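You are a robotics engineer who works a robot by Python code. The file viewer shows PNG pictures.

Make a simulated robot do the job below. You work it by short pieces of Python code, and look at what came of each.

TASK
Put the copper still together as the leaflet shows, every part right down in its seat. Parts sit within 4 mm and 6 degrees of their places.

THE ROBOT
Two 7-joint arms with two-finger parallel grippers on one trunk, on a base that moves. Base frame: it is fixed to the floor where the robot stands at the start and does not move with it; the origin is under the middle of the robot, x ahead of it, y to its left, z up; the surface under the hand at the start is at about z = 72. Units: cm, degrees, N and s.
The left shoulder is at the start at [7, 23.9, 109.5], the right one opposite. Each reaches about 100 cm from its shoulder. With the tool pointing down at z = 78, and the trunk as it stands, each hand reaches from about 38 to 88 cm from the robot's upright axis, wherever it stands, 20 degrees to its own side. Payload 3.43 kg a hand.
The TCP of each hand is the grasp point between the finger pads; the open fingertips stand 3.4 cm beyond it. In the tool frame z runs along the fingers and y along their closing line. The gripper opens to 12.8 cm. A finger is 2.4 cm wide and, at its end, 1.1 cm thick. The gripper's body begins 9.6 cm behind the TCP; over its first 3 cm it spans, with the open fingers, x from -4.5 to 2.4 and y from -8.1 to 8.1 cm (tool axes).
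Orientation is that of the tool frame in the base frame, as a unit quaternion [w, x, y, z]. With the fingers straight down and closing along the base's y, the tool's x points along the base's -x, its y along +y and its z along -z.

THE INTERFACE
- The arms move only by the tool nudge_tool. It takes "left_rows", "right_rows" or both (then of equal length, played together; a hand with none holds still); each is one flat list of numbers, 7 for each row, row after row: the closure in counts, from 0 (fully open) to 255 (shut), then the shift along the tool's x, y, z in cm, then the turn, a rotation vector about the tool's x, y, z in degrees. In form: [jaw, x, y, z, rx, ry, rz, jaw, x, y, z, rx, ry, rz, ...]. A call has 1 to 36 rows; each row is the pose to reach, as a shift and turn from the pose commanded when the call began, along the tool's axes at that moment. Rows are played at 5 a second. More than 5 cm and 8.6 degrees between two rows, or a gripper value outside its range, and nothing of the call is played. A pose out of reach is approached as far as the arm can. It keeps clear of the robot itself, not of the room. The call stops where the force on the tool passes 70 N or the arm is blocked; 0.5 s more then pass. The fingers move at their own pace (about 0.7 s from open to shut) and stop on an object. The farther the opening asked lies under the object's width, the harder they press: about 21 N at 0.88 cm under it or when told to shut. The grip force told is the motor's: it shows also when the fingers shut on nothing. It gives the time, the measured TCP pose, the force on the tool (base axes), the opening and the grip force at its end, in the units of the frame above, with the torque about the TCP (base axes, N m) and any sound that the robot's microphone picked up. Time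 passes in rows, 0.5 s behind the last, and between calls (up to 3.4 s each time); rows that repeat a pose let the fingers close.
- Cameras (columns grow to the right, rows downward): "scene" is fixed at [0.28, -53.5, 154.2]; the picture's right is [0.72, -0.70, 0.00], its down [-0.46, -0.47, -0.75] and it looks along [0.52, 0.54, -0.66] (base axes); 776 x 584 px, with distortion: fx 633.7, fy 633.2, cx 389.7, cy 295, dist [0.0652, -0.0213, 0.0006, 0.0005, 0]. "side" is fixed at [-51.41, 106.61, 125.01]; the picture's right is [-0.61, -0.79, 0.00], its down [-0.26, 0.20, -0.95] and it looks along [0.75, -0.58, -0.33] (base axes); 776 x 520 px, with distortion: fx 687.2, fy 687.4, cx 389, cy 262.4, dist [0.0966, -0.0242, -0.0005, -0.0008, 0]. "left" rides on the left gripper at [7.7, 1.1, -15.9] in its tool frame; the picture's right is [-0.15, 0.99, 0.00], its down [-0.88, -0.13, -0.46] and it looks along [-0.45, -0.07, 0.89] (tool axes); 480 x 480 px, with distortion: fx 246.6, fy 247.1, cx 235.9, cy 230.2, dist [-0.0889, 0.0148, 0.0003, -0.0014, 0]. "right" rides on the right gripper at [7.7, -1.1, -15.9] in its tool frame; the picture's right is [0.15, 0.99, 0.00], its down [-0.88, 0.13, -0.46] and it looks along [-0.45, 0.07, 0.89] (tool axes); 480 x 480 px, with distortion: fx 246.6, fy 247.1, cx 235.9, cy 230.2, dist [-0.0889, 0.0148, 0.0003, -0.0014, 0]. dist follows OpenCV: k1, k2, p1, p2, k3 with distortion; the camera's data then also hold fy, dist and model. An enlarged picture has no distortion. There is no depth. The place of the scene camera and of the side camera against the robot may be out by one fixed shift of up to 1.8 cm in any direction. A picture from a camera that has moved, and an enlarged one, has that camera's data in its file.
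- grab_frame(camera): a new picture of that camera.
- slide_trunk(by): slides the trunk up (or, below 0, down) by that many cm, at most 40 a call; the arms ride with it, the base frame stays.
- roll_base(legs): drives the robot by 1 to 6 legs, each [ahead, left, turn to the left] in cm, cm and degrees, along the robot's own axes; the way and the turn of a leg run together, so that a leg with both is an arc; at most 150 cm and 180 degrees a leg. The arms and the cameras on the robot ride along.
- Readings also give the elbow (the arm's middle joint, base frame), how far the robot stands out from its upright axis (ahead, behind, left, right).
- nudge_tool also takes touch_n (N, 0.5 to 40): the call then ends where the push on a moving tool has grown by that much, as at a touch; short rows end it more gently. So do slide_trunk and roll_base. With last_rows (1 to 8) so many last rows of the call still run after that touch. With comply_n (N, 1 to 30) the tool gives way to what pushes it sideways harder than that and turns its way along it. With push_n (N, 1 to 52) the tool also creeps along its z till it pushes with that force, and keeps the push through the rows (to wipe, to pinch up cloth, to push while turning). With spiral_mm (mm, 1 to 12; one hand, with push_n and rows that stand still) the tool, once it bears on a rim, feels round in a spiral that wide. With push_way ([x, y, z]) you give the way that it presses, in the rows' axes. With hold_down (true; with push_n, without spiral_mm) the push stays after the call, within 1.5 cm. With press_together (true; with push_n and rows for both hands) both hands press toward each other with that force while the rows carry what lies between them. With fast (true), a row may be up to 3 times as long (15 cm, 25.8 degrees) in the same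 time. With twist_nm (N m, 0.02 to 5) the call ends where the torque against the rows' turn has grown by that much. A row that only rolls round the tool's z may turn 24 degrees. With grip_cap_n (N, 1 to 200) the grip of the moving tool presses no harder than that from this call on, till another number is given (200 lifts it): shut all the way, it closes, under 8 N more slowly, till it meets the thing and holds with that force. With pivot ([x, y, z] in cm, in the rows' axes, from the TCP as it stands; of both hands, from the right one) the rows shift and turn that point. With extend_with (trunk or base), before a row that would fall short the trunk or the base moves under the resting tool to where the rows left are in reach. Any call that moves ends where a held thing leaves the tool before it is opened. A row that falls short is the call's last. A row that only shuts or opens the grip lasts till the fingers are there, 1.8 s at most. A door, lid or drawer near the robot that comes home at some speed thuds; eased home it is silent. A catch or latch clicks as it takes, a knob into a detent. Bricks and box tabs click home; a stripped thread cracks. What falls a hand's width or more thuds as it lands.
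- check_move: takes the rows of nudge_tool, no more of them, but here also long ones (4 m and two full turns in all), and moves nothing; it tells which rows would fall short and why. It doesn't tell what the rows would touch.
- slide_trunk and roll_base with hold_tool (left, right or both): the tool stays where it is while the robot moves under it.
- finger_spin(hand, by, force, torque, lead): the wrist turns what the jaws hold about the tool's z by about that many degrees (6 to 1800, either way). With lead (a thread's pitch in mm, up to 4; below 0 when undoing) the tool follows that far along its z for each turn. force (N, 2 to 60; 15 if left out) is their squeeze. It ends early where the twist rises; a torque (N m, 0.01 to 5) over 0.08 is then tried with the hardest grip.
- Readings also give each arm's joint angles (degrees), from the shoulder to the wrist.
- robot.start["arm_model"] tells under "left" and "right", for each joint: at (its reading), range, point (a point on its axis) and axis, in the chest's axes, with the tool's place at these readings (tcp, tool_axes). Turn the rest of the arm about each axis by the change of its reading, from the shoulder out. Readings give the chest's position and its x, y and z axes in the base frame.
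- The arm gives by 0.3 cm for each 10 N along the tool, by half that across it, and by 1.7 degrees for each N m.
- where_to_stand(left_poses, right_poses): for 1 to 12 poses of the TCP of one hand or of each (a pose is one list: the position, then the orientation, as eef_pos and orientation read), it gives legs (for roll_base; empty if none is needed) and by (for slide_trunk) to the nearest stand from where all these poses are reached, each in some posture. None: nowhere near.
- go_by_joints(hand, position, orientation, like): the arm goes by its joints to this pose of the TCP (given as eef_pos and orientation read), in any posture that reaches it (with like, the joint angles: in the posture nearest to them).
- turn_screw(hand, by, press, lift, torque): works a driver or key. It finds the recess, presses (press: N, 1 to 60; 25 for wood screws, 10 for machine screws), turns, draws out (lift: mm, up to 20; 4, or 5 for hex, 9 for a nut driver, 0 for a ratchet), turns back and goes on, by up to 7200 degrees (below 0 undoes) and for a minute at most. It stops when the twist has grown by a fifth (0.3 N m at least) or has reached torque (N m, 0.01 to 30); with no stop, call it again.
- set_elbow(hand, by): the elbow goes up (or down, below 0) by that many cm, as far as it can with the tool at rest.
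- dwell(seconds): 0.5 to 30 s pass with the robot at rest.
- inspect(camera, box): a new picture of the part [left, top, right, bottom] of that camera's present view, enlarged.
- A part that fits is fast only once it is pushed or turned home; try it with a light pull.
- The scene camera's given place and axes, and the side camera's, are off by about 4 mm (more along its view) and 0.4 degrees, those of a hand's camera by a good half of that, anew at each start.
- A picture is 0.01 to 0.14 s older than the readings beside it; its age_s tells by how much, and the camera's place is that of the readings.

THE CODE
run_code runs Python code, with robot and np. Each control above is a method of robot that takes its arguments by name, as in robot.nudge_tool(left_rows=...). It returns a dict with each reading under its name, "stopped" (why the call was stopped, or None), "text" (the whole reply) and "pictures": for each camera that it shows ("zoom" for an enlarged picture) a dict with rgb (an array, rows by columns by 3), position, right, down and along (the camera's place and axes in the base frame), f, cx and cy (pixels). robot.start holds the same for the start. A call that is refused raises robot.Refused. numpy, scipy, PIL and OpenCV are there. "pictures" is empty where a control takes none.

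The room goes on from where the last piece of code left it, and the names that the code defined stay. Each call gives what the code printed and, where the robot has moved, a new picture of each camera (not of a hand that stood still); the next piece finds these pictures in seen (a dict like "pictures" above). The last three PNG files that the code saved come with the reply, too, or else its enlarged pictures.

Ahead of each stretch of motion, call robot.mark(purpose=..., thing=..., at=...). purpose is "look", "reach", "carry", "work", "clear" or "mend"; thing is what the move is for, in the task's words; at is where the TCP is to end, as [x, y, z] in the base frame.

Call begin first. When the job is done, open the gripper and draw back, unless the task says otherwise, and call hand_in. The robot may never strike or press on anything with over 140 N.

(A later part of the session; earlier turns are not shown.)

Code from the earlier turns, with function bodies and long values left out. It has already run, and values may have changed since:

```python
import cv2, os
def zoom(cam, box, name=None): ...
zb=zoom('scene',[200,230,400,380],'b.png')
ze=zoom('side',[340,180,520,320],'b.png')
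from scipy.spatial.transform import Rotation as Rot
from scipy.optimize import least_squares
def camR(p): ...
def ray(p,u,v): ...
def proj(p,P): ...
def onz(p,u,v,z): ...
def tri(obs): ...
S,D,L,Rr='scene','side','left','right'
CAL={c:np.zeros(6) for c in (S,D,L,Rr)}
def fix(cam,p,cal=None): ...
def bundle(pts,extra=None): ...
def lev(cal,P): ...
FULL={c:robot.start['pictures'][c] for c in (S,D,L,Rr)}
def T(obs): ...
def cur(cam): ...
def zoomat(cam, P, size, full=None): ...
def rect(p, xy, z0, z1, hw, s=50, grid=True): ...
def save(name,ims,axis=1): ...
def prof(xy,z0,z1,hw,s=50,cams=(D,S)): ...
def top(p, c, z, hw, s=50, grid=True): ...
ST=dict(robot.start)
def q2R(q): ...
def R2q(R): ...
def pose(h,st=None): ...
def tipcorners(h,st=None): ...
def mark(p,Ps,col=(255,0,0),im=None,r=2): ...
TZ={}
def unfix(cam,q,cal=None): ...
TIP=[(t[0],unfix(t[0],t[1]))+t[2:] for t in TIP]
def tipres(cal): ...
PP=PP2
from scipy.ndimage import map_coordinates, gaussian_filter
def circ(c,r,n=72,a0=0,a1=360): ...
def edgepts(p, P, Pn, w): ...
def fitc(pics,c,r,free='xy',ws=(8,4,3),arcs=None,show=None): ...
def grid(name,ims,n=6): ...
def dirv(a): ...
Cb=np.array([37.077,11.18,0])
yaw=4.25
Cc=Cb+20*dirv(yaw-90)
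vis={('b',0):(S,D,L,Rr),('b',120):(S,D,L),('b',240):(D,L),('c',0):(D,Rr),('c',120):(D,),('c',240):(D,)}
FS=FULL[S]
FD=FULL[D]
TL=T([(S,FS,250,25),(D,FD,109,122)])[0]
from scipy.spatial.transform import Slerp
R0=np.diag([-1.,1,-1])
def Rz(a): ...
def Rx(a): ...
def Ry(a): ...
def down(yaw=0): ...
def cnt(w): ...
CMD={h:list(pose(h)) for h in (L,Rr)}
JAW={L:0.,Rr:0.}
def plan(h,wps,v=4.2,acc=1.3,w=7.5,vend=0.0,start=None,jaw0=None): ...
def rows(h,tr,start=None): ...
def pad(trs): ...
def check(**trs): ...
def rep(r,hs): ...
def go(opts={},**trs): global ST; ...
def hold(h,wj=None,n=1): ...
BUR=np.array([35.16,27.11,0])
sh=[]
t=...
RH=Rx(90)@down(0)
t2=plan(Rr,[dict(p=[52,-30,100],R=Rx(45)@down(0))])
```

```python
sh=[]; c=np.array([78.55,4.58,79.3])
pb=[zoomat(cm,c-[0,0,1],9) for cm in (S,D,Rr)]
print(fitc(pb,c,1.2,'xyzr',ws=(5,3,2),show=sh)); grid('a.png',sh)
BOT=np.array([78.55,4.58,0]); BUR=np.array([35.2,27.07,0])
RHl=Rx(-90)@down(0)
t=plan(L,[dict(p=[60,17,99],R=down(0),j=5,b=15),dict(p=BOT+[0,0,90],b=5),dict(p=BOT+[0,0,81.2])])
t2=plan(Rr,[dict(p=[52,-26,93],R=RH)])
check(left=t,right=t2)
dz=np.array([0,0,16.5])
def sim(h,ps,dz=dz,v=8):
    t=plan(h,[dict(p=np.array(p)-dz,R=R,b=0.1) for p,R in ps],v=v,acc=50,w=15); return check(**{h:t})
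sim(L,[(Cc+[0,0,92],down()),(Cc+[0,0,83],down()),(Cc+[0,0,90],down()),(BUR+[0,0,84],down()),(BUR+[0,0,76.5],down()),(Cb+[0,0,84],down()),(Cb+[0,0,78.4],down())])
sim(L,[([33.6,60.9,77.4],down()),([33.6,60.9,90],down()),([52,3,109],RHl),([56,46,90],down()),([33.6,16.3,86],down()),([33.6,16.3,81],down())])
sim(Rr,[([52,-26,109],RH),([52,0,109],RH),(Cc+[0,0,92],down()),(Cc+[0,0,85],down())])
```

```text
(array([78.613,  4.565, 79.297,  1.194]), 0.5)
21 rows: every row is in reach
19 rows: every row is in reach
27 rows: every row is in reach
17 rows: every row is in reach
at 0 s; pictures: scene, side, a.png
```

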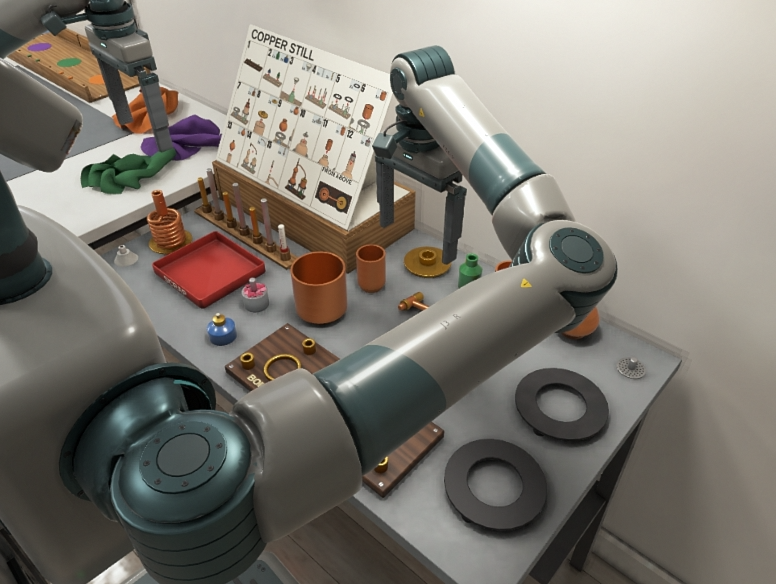

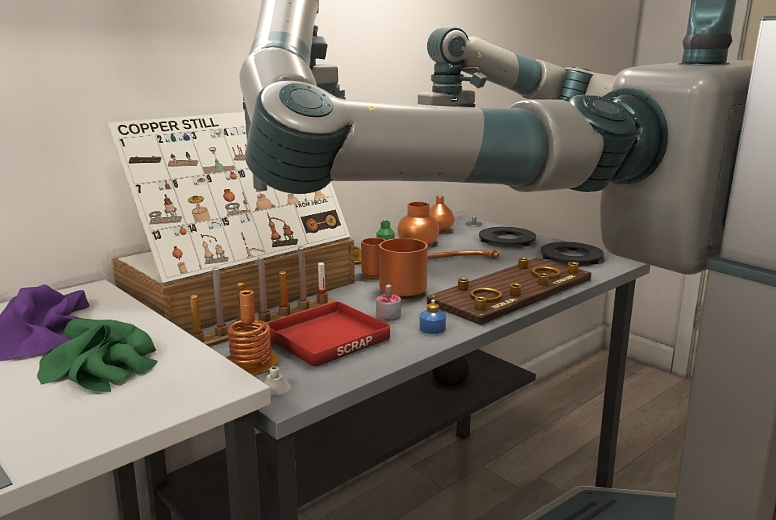

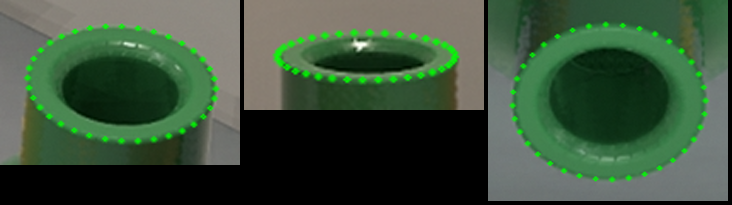

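```python
OBS=[]  # (name, camera, raw picture, circle radius, first guess)
def meas(name,cams,c,r,free='xyzr',size=None,ws=(7,4,2),sh=None,arcs=None):
    c=np.array(c,float); pics=[zoomat(cm,c,size or max(2.8*r,6)) for cm in cams]
    x,e=fitc(pics,c,r,free,ws=ws,show=sh,arcs=arcs); print(name,cams,x,e)
    for i,(cm,p) in enumerate(zip(cams,pics)):
        q=unfix(cm,{k:v for k,v in p.items() if k!='_g'}); OBS.append((name,cm,q,x.copy(),arcs[i] if arcs else (0,360)))
    return x
sh=[];X={}
X['tub']=meas('tub',(S,D,Rr),[52.6,19.7,82.4],4.62,sh=sh,ws=(5,3,2))
X['col']=meas('col',(S,D,Rr),[64.7,18.5,80.1],2.48,sh=sh,ws=(5,3,2))
X['boiler']=meas('boiler',(D,Rr),[77.2,-5.13,82.35],2.48,sh=sh,ws=(5,3,2))
X['lid']=meas('lid',(S,Rr),[77.6,15.15,74.7],1.78,sh=sh)
X['coil']=meas('coil',(S,D,L),PP['coil'],1.08,sh=sh,ws=(5,3,2))
X['basket']=meas('basket',(S,D,L,Rr),[44.75,30.0,75.5],2.39,sh=sh,ws=(5,3,2))
X['funnel']=meas('funnel',(S,D,L),[33.58,60.88,73.95],1.2,sh=sh,ws=(5,3,2))
X['ringF']=meas('ringF',(S,D,Rr),[65.5,-25.85,73.4],7.33,sh=sh,size=18)
X['ringN']=meas('ringN',(S,D,Rr),[46.25,-27.5,73.4],7.33,sh=sh,size=18)
X['sieve']=meas('sieve',(S,D),[81.45,-29.5,72.2],2.38,sh=sh)
X['bottle']=meas('bottle',(S,D,Rr),[78.6,4.57,79.3],1.2,sh=sh,ws=(4,3,2))
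X['b0']=meas('b0',(S,D,L,Rr),[43.28,11.59,75.74],1.08,ws=(4,3,2))
X['b120']=meas('b120',(S,D,L),[33.61,16.31,75.74],1.08,ws=(4,3,2))
X['b240']=meas('b240',(D,L),[34.4,5.55,75.74],1.08,ws=(4,3,2))
X['c0']=meas('c0',(D,Rr),[44.73,-8.33,75.74],1.08,ws=(4,3,2))
grid('a.png',sh,6)
```

```text
tub ('scene', 'side', 'right') [52.782 19.824 82.424  4.628] 0.47
col ('scene', 'side', 'right') [64.728 18.547 80.118  2.482] 0.38
boiler ('side', 'right') [77.14  -4.996 82.423  2.477] 0.25
lid ('scene', 'right') [77.825 15.344 74.471  1.795] 0.26
coil ('scene', 'side', 'left') [43.504 59.934 84.507  1.081] 0.43
basket ('scene', 'side', 'left', 'right') [44.775 29.986 75.517  2.351] 0.65
funnel ('scene', 'side', 'left') [33.634 60.914 73.906  1.196] 0.24
ringF ('scene', 'side', 'right') [ 65.551 -25.814  73.451   7.342] 0.48
ringN ('scene', 'side', 'right') [ 46.239 -27.51   73.49    7.35 ] 0.45
sieve ('scene', 'side') [ 81.47  -29.522  72.235   2.382] 0.28
bottle ('scene', 'side', 'right') [78.61   4.56  79.294  1.195] 0.37
b0 ('scene', 'side', 'left', 'right') [43.291 11.595 75.723  1.056] 0.63
b120 ('scene', 'side', 'left') [33.608 16.306 75.779  1.084] 0.46
b240 ('side', 'left') [34.409  5.546 75.745  1.093] 0.58
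c0 ('side', 'right') [44.724 -8.307 75.71   1.053] 0.47
at 0 s; pictures: a.png
```

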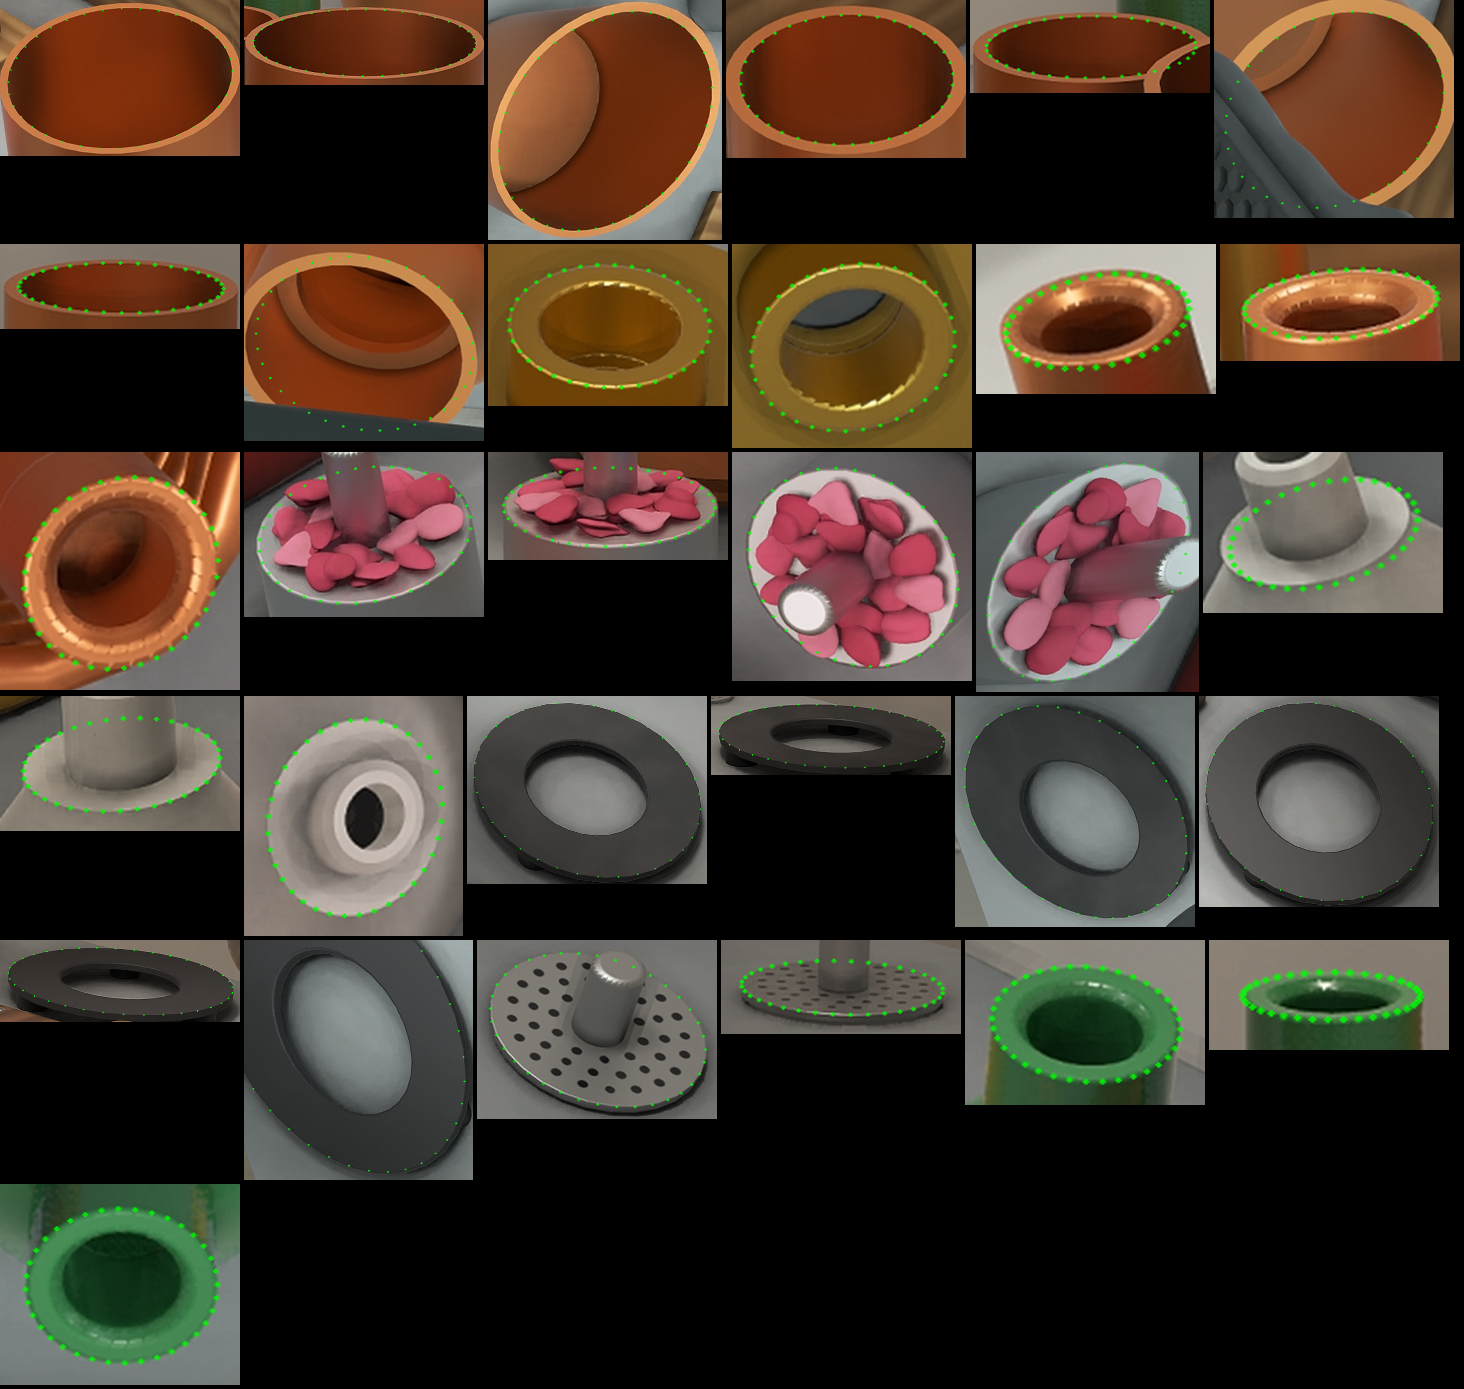

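```python
BOT=np.array([78.61,4.56,0])
t=plan(L,[dict(p=[60,17,99],R=down(0),j=5,b=15),dict(p=BOT+[0,0,92],b=6),dict(p=BOT+[0,0,86])])
t2=plan(Rr,[dict(p=[52,-26,93],R=RH,j=7.5)])
robot.mark(purpose='reach',thing='green bottle',at=list(BOT+[0,0,81.2]))
r=go(left=t,right=t2); print(r['text'])
```

```text
left p [78.45  4.56 85.98] err [-0.16  0.   -0.02] rot [ 0.23 -0.23  0.11] F [-0.9, 0.7, 0.6] M [0.01, 0.0, 0.0] w 5.05 g 0.0 
   q [92.2, 3.8, -95.6, 43.6, 95.2, -87.6, 39.6] elb [49.83, 23.38, 110.88]
right p [ 51.91 -25.99  92.94] err [-0.09  0.01 -0.06] rot [ 0.08 -0.08  0.08] F [0.8, -0.2, -0.5] M [-0.01, 0.02, 0.0] w 7.48 g 0.0 
   q [21.3, 53.1, -15.4, 101.6, -37.6, 71.6, -164.3] elb [19.5, -57.47, 85.89]
t 5.5 chest [0.59, -0.09, 109.54] stopped: None {}
time: 5.5
left_eef_pos: [78.45, 4.56, 85.98]
left_orientation: [0.002, -0.001, 1.0, 0.002]
left_contact_force: [-0.9, 0.7, 0.6]
left_moment: [0.01, 0.0, 0.0]
left_gripper_width: 5.05
left_finger_force: 0.0
left_joint angles: [92.2, 3.8, -95.6, 43.6, 95.2, -87.6, 39.6]
left_elbow: [49.83, 23.38, 110.88]
right_eef_pos: [51.91, -25.99, 92.94]
right_orientation: [0.0, -0.001, 0.707, 0.708]
right_contact_force: [0.8, -0.2, -0.5]
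right_moment: [-0.01, 0.02, 0.0]
right_gripper_width: 7.48
right_finger_force: 0.0
right_joint angles: [21.3, 53.1, -15.4, 101.6, -37.6, 71.6, -164.3]
right_elbow: [19.5, -57.47, 85.89]
left joints allow a turn about the tool's z of: [210.0, -130.0]
right joints allow a turn about the tool's z of: [360.0, -30.0]
trunk travel left (down, up): [-57.5, 36.5]
robot x, y, heading: [-0.05, 0.04, 0.1]
stands out: [83.9, 29.9, 31.2, 66.2]
chest position: [0.59, -0.09, 109.54]
chest axes: [[1.0, 0.0, -0.0042], [0.0, 1.0, 0.0016], [0.0042, -0.0016, 1.0]]
at 5 s; pictures: scene, right, left, side
```

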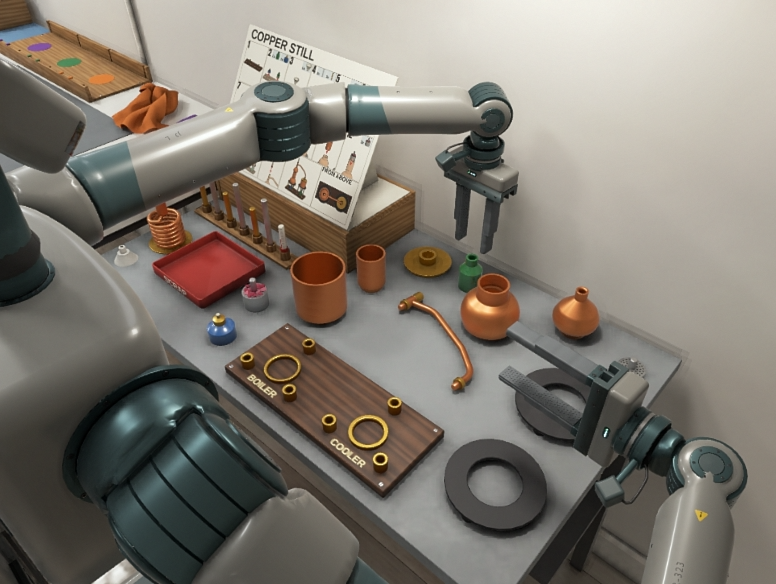

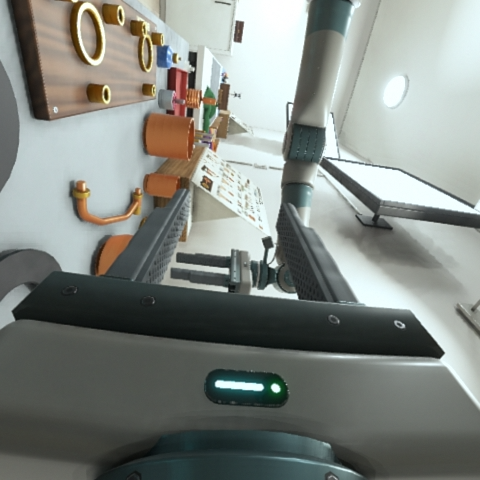

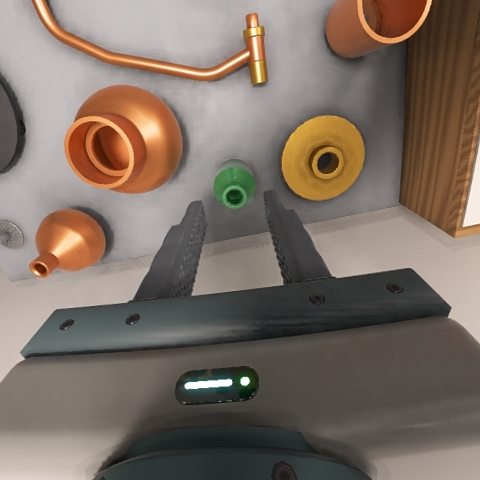

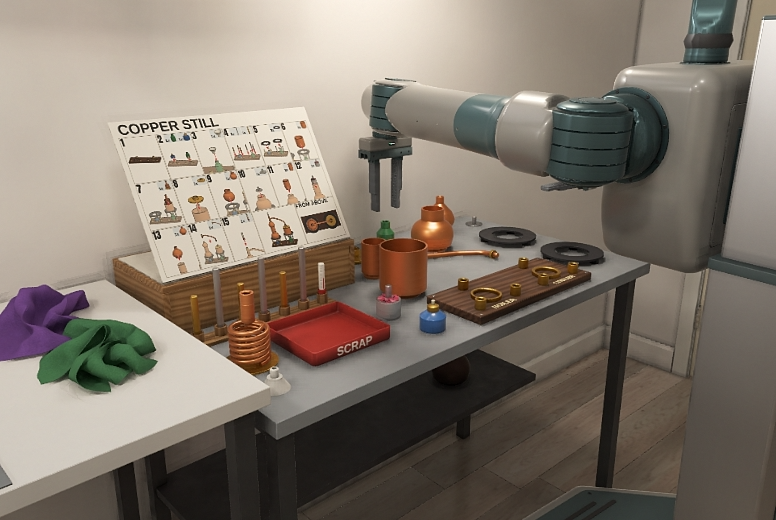

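```python
sh=[]
for k,C in (('b',Cb),('c',Cc)):
    for a in (0,120,240):
        X[f'{k}{a}']=meas(f'{k}{a}',(S,D),C+6.2*dirv(yaw+a)+[0,0,75.73],1.08,ws=(6,3,2),sh=sh)
X['seatB']=meas('seatB',(S,D),Cb+[0,0,74.55],3.08,ws=(6,3,2),sh=sh)
X['seatC']=meas('seatC',(S,D),Cc+[0,0,74.55],3.08,ws=(6,3,2),sh=sh)
hl=T([(S,seen[S],582,291),(D,seen[D],439,197),(L,seen[L],39,268)]); print(hl)
X['helmet']=meas('helmet',(S,D,L),hl[0],1.07,sh=sh)
X['boiler']=meas('boiler',(S,L),X['boiler'][:3],2.48,sh=sh)
X['bottle']=meas('bottle',(L,S),X['bottle'][:3],1.2,sh=sh,size=4)
X['lid']=meas('lid',(L,S),X['lid'][:3],1.79,sh=sh)
grid('a.png',sh,6)
ims=[]
for h,c in ((L,S),(L,D),(Rr,S)):
    C=tipcorners(h); Ps=[v for k,v in C.items() if k[2]==0]; z=zoomat(c,np.mean(Ps,0),12); TZ['n',h,c]=z; ims.append(mark(z,Ps))
save('b.png',ims[:2]); save('c.png',ims[2]); ST1=dict(ST)
```

```text
b0 ('scene', 'side') [43.261 11.628 75.753  1.091] 0.48
b120 ('scene', 'side') [33.602 16.301 75.784  1.085] 0.37
b240 ('scene', 'side') [34.385  5.622 75.766  1.089] 0.27
c0 ('scene', 'side') [44.706 -8.294 75.753  1.084] 0.44
c120 ('scene', 'side') [35.033 -3.609 75.746  1.059] 0.67
c240 ('scene', 'side') [ 35.772 -14.332  75.815   1.058] 0.31
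seatB ('scene', 'side') [37.067 11.154 74.587  3.079] 0.44
seatC ('scene', 'side') [38.463 -8.774 74.618  3.042] 0.52
(array([ 82.459, -16.983,  81.564]), array([0.035, 0.124, 0.109]))
helmet ('scene', 'side', 'left') [ 82.444 -16.964  81.657   1.014] 0.46
boiler ('scene', 'left') [77.137 -4.958 82.359  2.468] 0.15
bottle ('left', 'scene') [78.611  4.595 79.275  1.179] 0.5
lid ('left', 'scene') [77.834 15.392 74.435  1.791] 0.46
at 5 s; pictures: a.png, b.png, c.png
```

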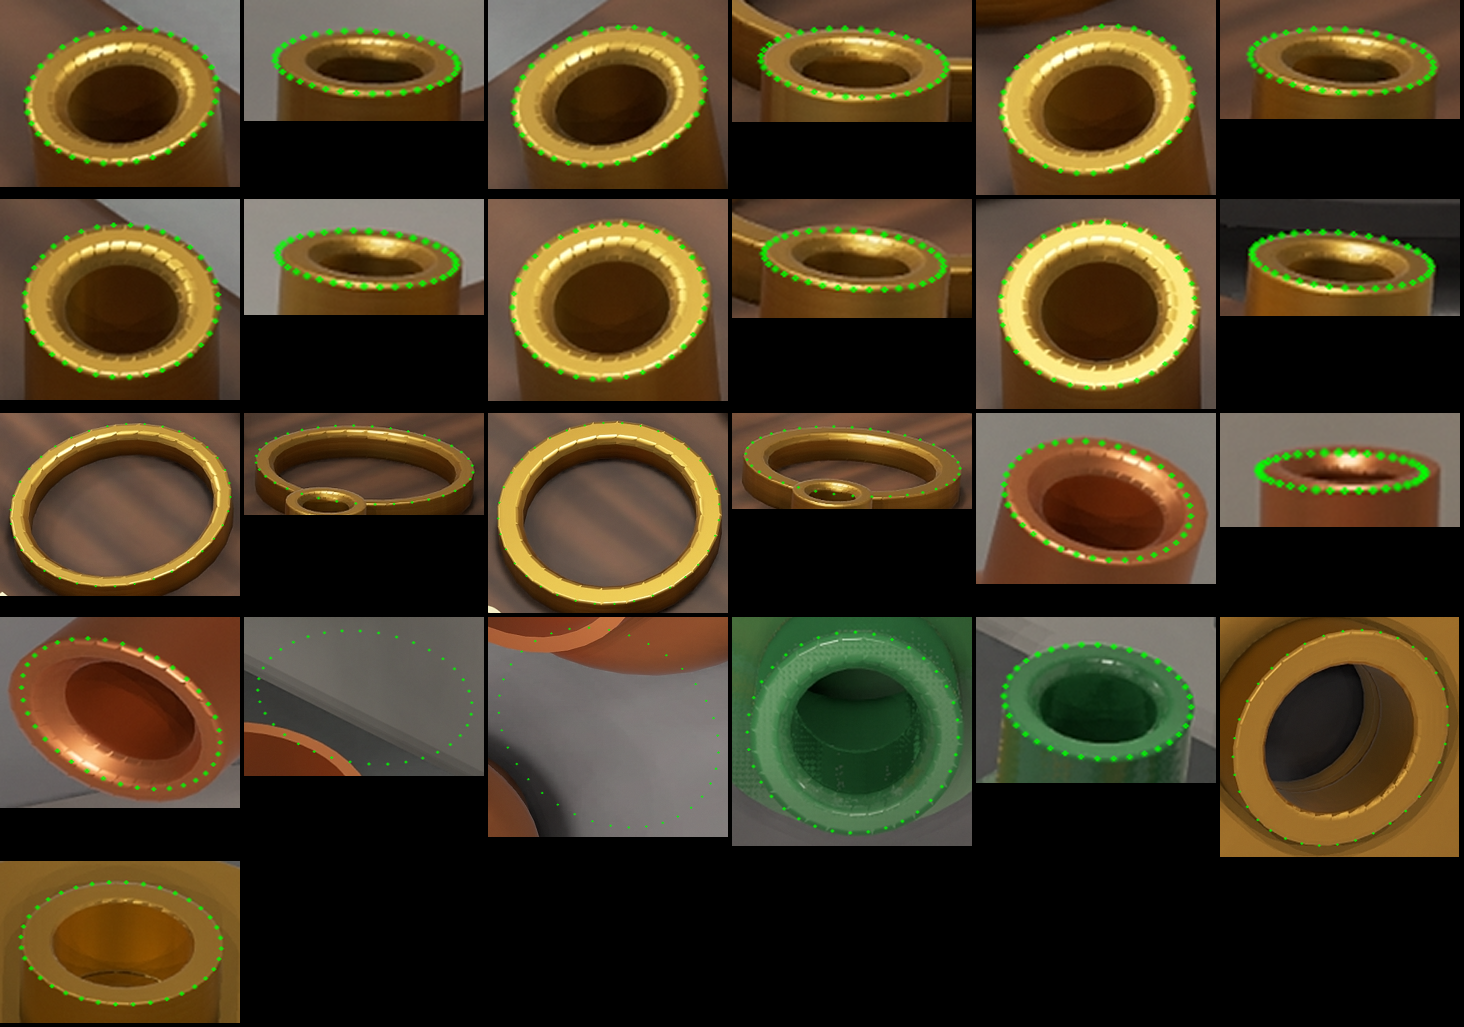

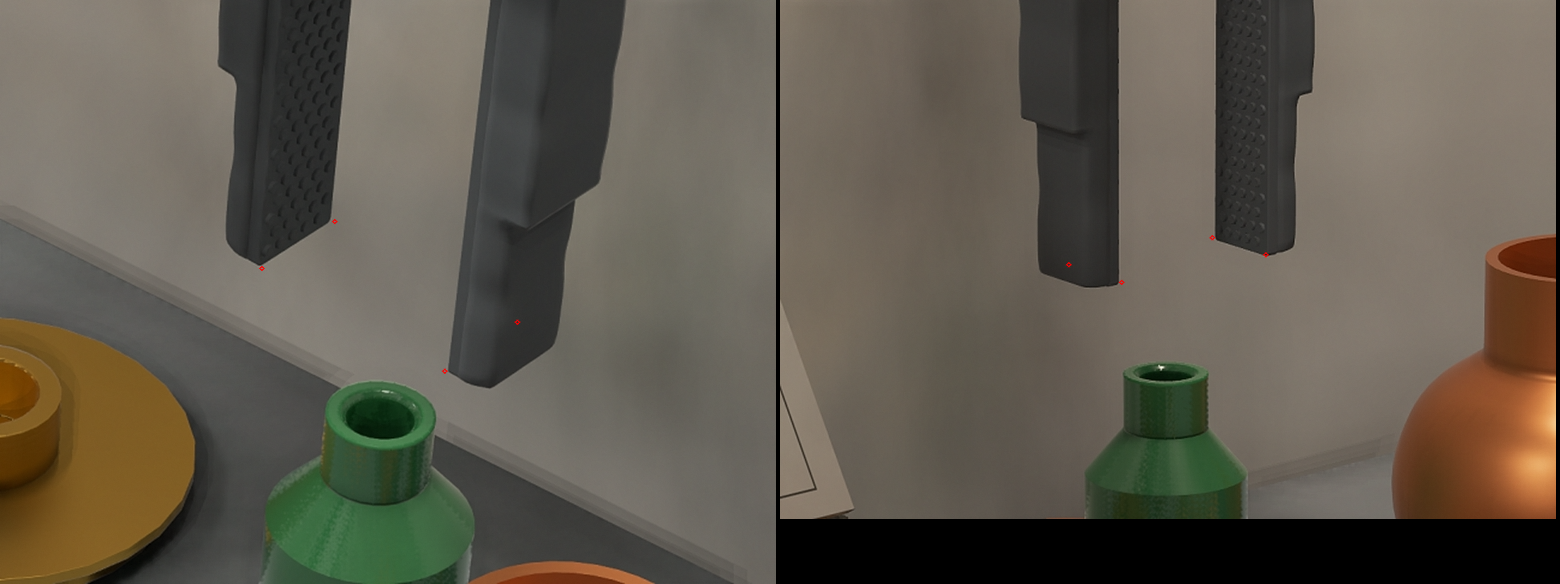

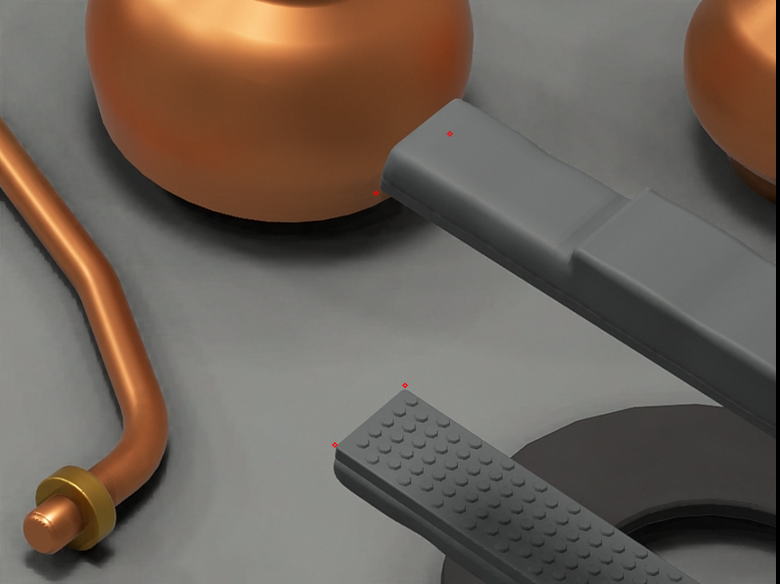

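```python
OBS=[o for o in OBS if o[0]!='boiler']
bl=T([(S,seen[S],492,284),(D,seen[D],432,208),(L,seen[L],93,152)]); print(bl)
sh=[]
X['boiler']=meas('boiler',(S,D,L),bl[0],2.48,sh=sh)
X['helmet']=meas('helmet',(S,D,L),[82.45,-17.05,81.65],1.09,sh=sh,ws=(7,4,2))
grid('a.png',sh,6)
ims=[]
for c in (S,D):
    a=FULL[c]['rgb'].astype(int); b=cur(c)['rgb'].astype(int); ims.append(np.clip(np.abs(a-b)*3,0,255).astype(np.uint8))
save('b.png',ims)
save('c.png',[zoom(S,[380,230,660,420])['rgb'],zoom(D,[340,180,520,320])['rgb']])
```

```text
(array([72.039, -5.36 , 82.476]), array([0.156, 0.21 , 0.241]))
boiler ('scene', 'side', 'left') [72.263 -5.412 82.326  2.489] 0.28
helmet ('scene', 'side', 'left') [ 82.502 -17.044  81.659   1.094] 0.42
at 5 s; pictures: a.png, b.png, c.png
```

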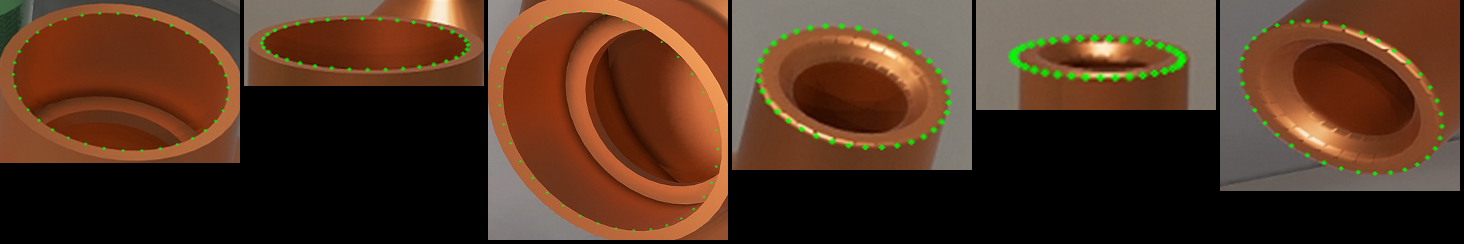

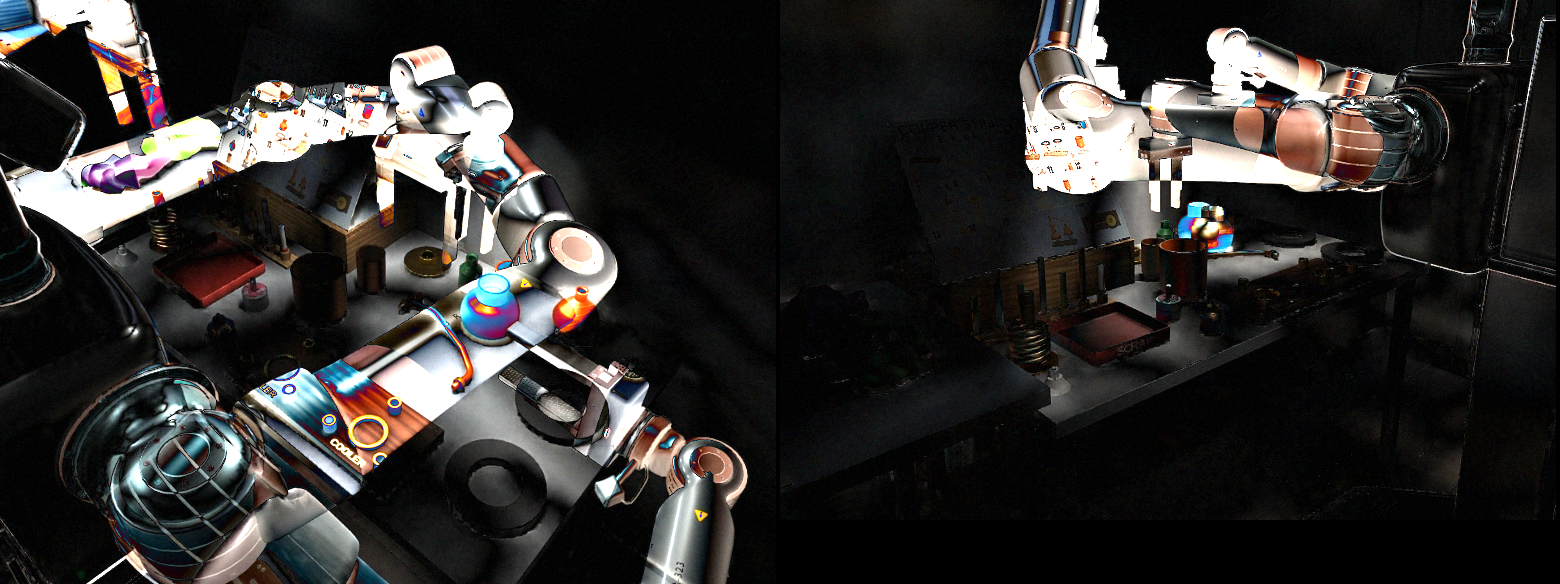

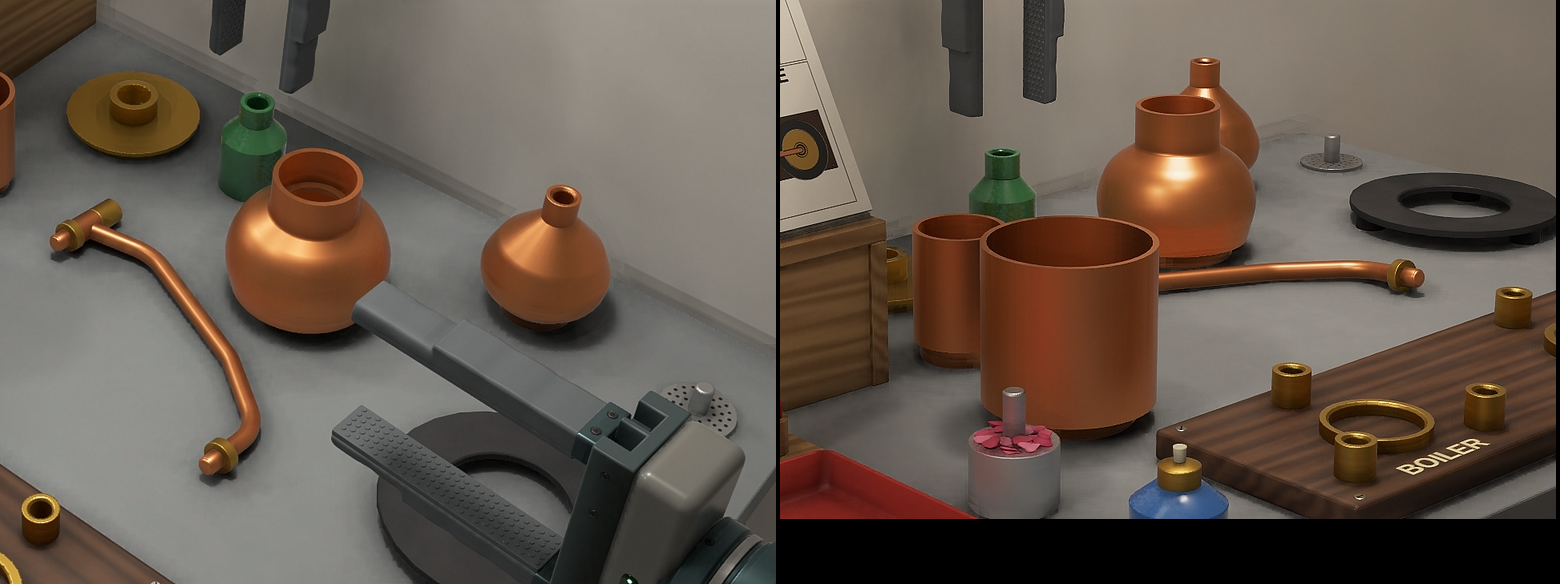

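```python
def addtips(c,z,h,st,lst):
    for s,x,u,v in lst: TIP.append((c,unfix(c,{k:w for k,w in z.items() if k!='_g'}),h,st,s,x,u,v))
addtips(S,TZ['n',L,S],L,ST1,[(1,1,262,266),(1,-1,332,220),(-1,1,449,371)])
addtips(D,TZ['n',L,D],L,ST1,[(1,1,1119-780,283),(-1,-1,1215-780,238),(-1,1,1266-780,255)])
addtips(S,TZ['n',Rr,S],Rr,ST1,[(-1,1,336,448),(-1,-1,405,389),(1,1,381,190)])
CPT={}
def tocentres():
    global OBS
    for name,cm,q,x,arc in OBS:
        p=fix(cm,q); y,e=fitc([p],x[:3],x[3],'xyr',ws=(5,3,2),arcs=[arc])
        u,v=proj(p,y[:3])[0]; sc=p['f']/np.dot(y[:3]-p['position'],p['along'])
        if e<1.0 and abs(y[3]-x[3])<0.06: CPT.setdefault(name,[]).append((cm,{k:w for k,w in q.items() if k not in('rgb','_g')},u,v,sc))
    OBS=[]
def bundle2(verbose=True):
    names=[k for k in CPT if len({tuple(np.round(o[1]['position'])) for o in CPT[k]})>1]; cams=[S,D,L,Rr]
    P0=np.array([tri([(fix(o[0],o[1]),o[2],o[3]) for o in CPT[k]])[0] for k in names])
    def res(x):
        cal={c:x[6*i:6*i+6] for i,c in enumerate(cams)}; P=dict(zip(names,x[24:].reshape(-1,3))); r=[]
        for k in names:
            for c,z,u,v,sc in CPT[k]: r+=list((proj(fix(c,z,cal),P[k])[0]-[u,v])/sc/0.025)
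        for c in cams: r+=list(cal[c]/([1.0]*3+[0.3]*3 if c in(S,D) else [0.17]*6))
        z=np.array([P[k][2] for k in names if k in('b0','b120','b240','c0','c120','c240')]); r+=list((z-z.mean())/0.02)
        r+=[(P['ringF'][2]-P['ringN'][2])/0.02]
        return np.array(r+tipres(cal))
    o=least_squares(res,np.r_[np.concatenate([CAL[c] for c in cams]),P0.ravel()],loss='soft_l1')
    CAL.update({c:o.x[6*i:6*i+6] for i,c in enumerate(cams)})
    P=dict(zip(names,o.x[24:].reshape(-1,3)))
    if verbose:
        print(CAL,'rms',np.sqrt(np.mean(o.fun**2))); print(np.round(np.array(tipres(CAL))*2.5,1))
        for k in names: print(k,P[k],len(CPT[k]),tri([(fix(o[0],o[1]),o[2],o[3]) for o in CPT[k]])[1])
    return P
tocentres(); W=bundle2()
```

```text
{'scene': array([-0.31 ,  0.203, -1.47 , -0.095,  0.029, -0.225]), 'side': array([ 1.298, -0.073,  0.251, -0.069, -0.087, -0.039]), 'left': array([ 0.155, -0.109, -0.156, -0.126, -0.057, -0.052]), 'right': array([ 0.1  , -0.108, -0.058, -0.022, -0.221, -0.168])} rms 0.5609292568759945
[ 0.1 -1.3 -3.3 -2.7  0.9  0.7  1.2 -0.5 -1.  -0.7  2.3 -0.3  3.6  0.3  0.5  1.2  0.8 -1.2 -0.   0.2 -1.3 -0.3 -1.9 -1.  -2.5  0.1  0.5  1.7  1.
  2.5 -1.2  0.8  2.2 -0.5  0.6 -0.1  1.3 -0.6  0.4 -2.6 -0.6 -1.2 -2.7  0.9]
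tub [52.783 19.836 82.452] 3 [0.009 0.007 0.014]
col [64.72  18.55  80.147] 3 [0.004 0.009 0.006]
lid [77.796 15.356 74.522] 4 [0.002 0.006 0.009 0.001]
coil [43.475 59.918 84.571] 3 [0.003 0.002 0.004]
basket [44.777 29.975 75.586] 4 [0.016 0.007 0.011 0.011]
funnel [33.598 60.897 74.011] 3 [0.015 0.002 0.015]
ringF [ 65.557 -25.754  73.469] 3 [0.013 0.002 0.014]
ringN [ 46.292 -27.461  73.475] 3 [0.008 0.004 0.009]
sieve [ 81.519 -29.44   72.226] 2 [0.006 0.006]
bottle [78.602  4.594 79.313] 5 [0.002 0.007 0.013 0.013 0.002]
b0 [43.288 11.616 75.773] 6 [0.009 0.01  0.002 0.012 0.012 0.004]
b120 [33.646 16.295 75.788] 5 [0.003 0.006 0.014 0.003 0.009]
b240 [34.42   5.603 75.793] 4 [0.004 0.01  0.003 0.009]
c0 [44.726 -8.276 75.771] 4 [0.01  0.003 0.013 0.003]
seatB [37.117 11.161 74.599] 2 [0.004 0.004]
seatC [38.535 -8.721 74.586] 2 [0.013 0.013]
helmet [ 82.441 -16.989  81.713] 6 [0.082 0.015 0.029 0.049 0.014 0.053]
boiler [72.278 -5.37  82.33 ] 3 [0.004 0.007 0.004]
at 5 s; pictures: none, as the robot has not moved
```

```python
Cb=np.array([37.118,11.168,0]); Cc=np.array([38.535,-8.73,0]); yaw=4.1
def V(x,y=None,z=None): return np.array([x,y,z],float) if y is not None else np.array([0,0,x],float)
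def XY(p): return np.array([p[0],p[1],0.])
def bias(h): 
    p,R=pose(h); return p-CMD[h][0], R@CMD[h][1].T
def aim(h,p,R):
    # command that should bring the measured pose to p,R
    b,E=bias(h); return dict(p=np.array(p)-b,R=E.T@R)
def shut(h,tr,wj=0,n=1): return tr+[(tr[-1][0],tr[-1][1],cnt(wj))]*n
t=shut(L,plan(L,[dict(aim(L,XY(W['bottle'])+V(81.25),down(0)),v=2)],acc=0.8))
r=go(left=t)
z=zoomat(L,W['bottle'],8); save('a.png',[z['rgb'],zoomat(D,W['bottle'],10)['rgb']])
```

```text
left p [78.79  4.58 81.35] err [ 0.028 -0.014  0.08 ] rot [0.12 0.34 0.11] F [-0.1, 0.2, 0.5] M [-0.03, 0.05, 0.02] w 2.32 g 21.2 
   q [88.3, 2.7, -95.4, 40.4, 93.3, -85.3, 37.6] elb [49.85, 22.69, 108.32]
t 7.5 chest [0.59, -0.1, 109.54] stopped: None {}
at 8 s; pictures: scene, left, side, a.png
```

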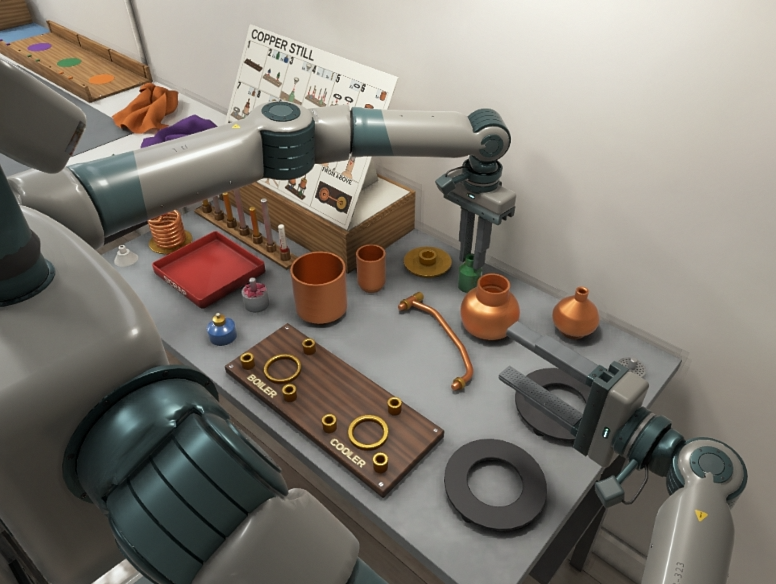

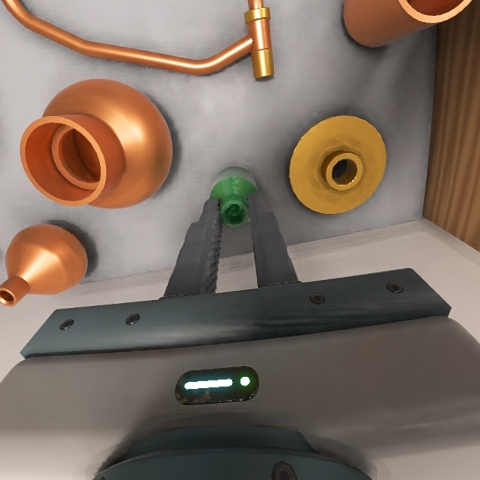

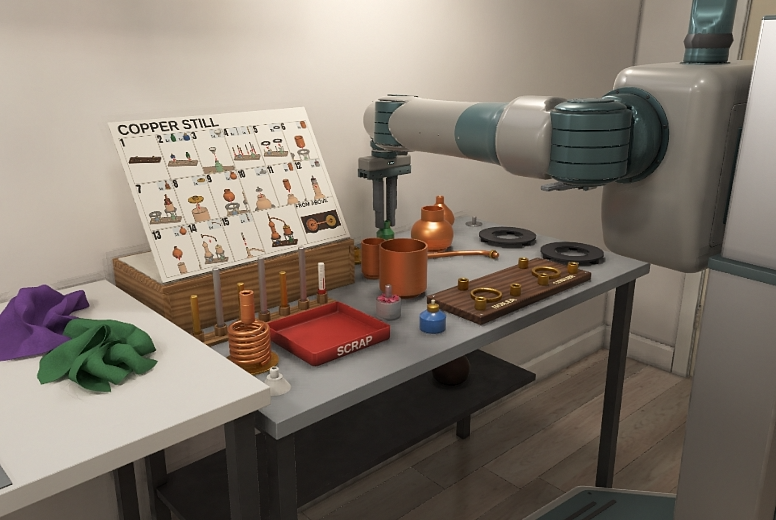

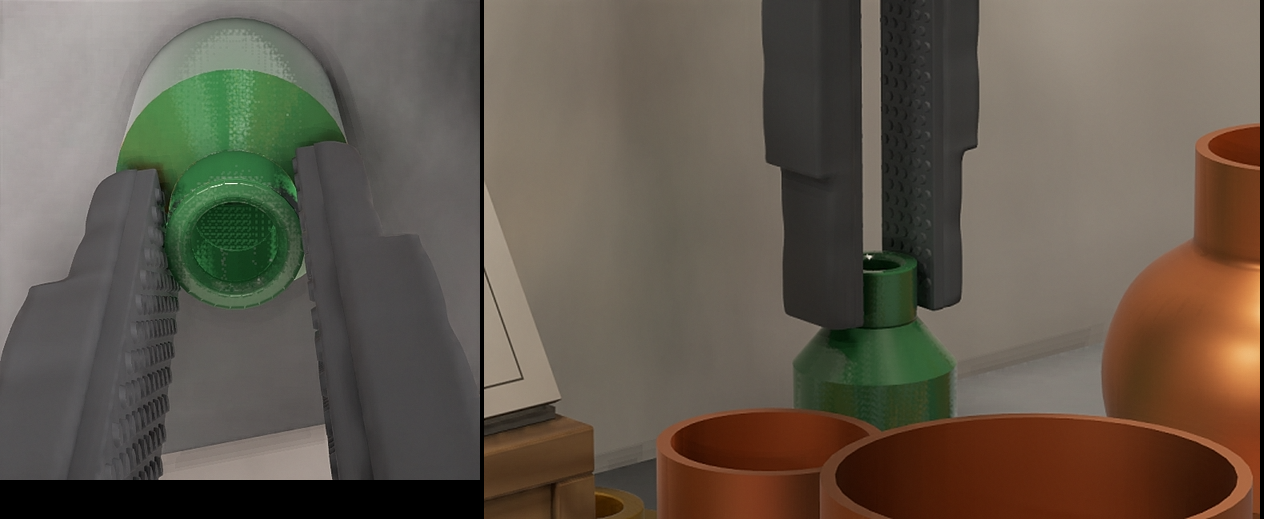

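```python
HELD={}
def grabbed(h,ref,Rpart=np.eye(3)):
    p,R=pose(h); HELD[h]=[R.T@(np.array(ref)-p),R.T@Rpart]; print('held',HELD[h][0])
def partpose(h):
    p,R=pose(h); return p+R@HELD[h][0],R@HELD[h][1]
def tcpfor(h,ref,yaw=0):
    R=Rz(yaw)@HELD[h][1].T; return dict(p=np.array(ref)-R@HELD[h][0],R=R)
def trunk(by,**k):
    global ST
    z0=ST['chest position'][2]; r=robot.slide_trunk(by=by,**k); ST=r
    for h in (L,Rr):
        if k.get('hold_tool') not in (h,'both'): CMD[h][0]=CMD[h][0]+V(by if not r['stopped'] else r['chest position'][2]-z0)
    rep(r,(L,Rr)); return r
ZT=71.93; ZB=73.8
grabbed(L,XY(W['bottle'])+V(ZT))
robot.mark(purpose='carry',thing='green bottle',at=list(tcpfor(L,Cc+V(ZB))['p']))
trunk(16.5)
t=plan(L,[dict(tcpfor(L,Cc+V(86)),b=8),dict(tcpfor(L,Cc+V(76.2)),v=3)])
if 'every row' in check(left=t)['text']: r=go(left=t); print(partpose(L))
```

```text
held [0.094 0.033 9.421]
left p [78.74  4.59 97.78] err [-0.022 -0.004  0.01 ] rot [0.12 0.34 0.11] F [0.9, -0.4, -0.8] M [-0.01, -0.03, -0.02] w 2.32 g 21.1 
   q [89.0, 2.8, -97.1, 40.9, 95.0, -84.6, 37.9] elb [49.95, 22.78, 124.68]
right p [ 51.92 -25.96 109.49] err [-0.08  0.04 -0.01] rot [ 0.08 -0.08  0.08] F [-0.2, 0.0, -0.1] M [0.03, 0.01, 0.0] w 7.48 g 0.0 
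   q [21.2, 52.8, -14.8, 101.9, -38.0, 71.7, -163.7] elb [19.84, -57.65, 101.99]
t 10.3 chest [0.6, -0.18, 125.95] stopped: None {}
17 rows: every row is in reach
left p [38.61 -8.76 85.7 ] err [-0.113 -0.016  0.08 ] rot [ 0.   -0.11  0.  ] F [0.6, -1.0, -0.3] M [-0.01, 0.02, 0.0] w 2.32 g 20.6 
   q [80.7, 2.1, -108.2, 113.5, 73.9, -76.8, 114.7] elb [49.16, 22.14, 117.67]
t 14.5 chest [0.5, -0.25, 125.74] stopped: None {}
(array([38.441, -8.746, 76.28 ]), array([[ 1.   , -0.   , -0.002],
       [ 0.   ,  1.   , -0.   ],
       [ 0.002, -0.   ,  1.   ]]))
at 15 s; pictures: scene, right, left, side
```

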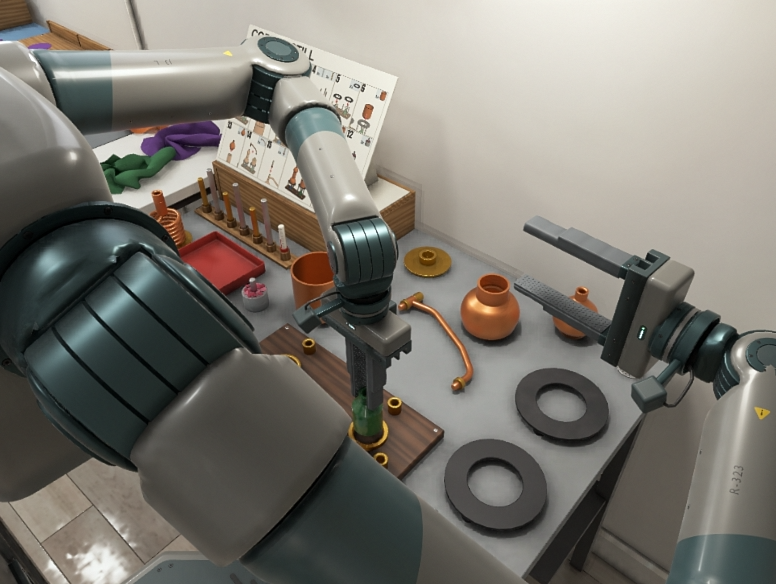

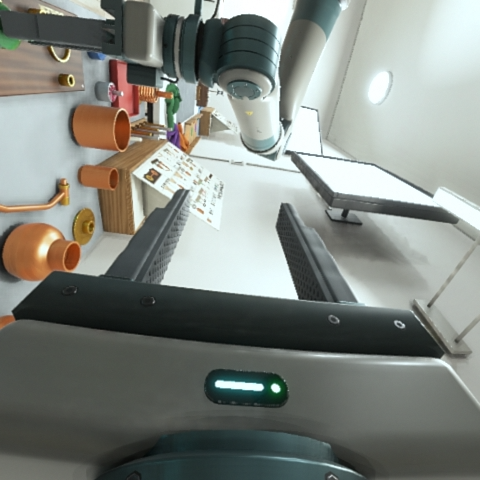

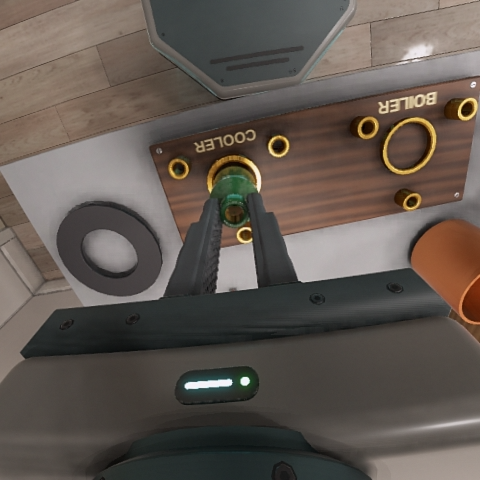

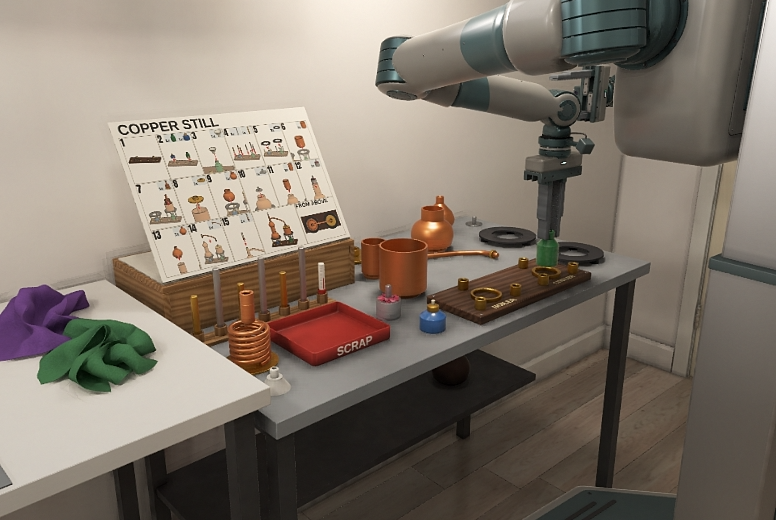

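```python
def overlay(cams,circs,c,size,name='a.png',crop=True):
    ims=[]
    for cm in cams:
        p=zoomat(cm,c,size); im=p['rgb'].copy()
        for cc,r,col in circs: im=mark(p,circ(cc,r,40),col,im,1)
        if crop and im.shape[1]>im.shape[0]:
            u=int(np.clip(proj(p,c)[0][0],im.shape[0]/2,im.shape[1]-im.shape[0]/2)); im=im[:,u-im.shape[0]//2:u+im.shape[0]//2]
        ims.append(im)
    save(name,ims)
G=(0,255,0);RED=(255,0,0);BL=(0,200,255)
b,Rp=partpose(L)
overlay((S,D,L),[(b,2.3,RED),(b+V(4.4),2.3,RED),(Cc+V(74.6),3.08,BL)],Cc+V(77.5),10)
sh=[]
for k in ('b0','b120','b240','c120','c240'):
    C=(Cb if k[0]=='b' else Cc)+6.19*dirv(yaw+int(k[1:]))+V(75.78)
    print(C); meas(k,(L,) ,C,1.08,'xy',size=4,sh=sh)
meas('seatB',(L,),Cb+V(74.6),3.08,'xy',sh=sh)
grid('b.png',sh)
```

```text
[43.292 11.611 75.78 ]
b0 ('left',) [43.337 11.68  75.78   1.08 ] 0.82
[33.648 16.294 75.78 ]
b120 ('left',) [33.7  16.32 75.78  1.08] 0.53
[34.414  5.6   75.78 ]
b240 ('left',) [34.441  5.593 75.78   1.08 ] 0.59
[35.065 -3.604 75.78 ]
c120 ('left',) [34.978 -3.639 75.78   1.08 ] 0.66
[ 35.831 -14.298  75.78 ]
c240 ('left',) [ 35.755 -14.333  75.78    1.08 ] 0.46
seatB ('left',) [36.985 11.014 74.6    3.08 ] 0.51
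at 15 s; pictures: a.png, b.png
```

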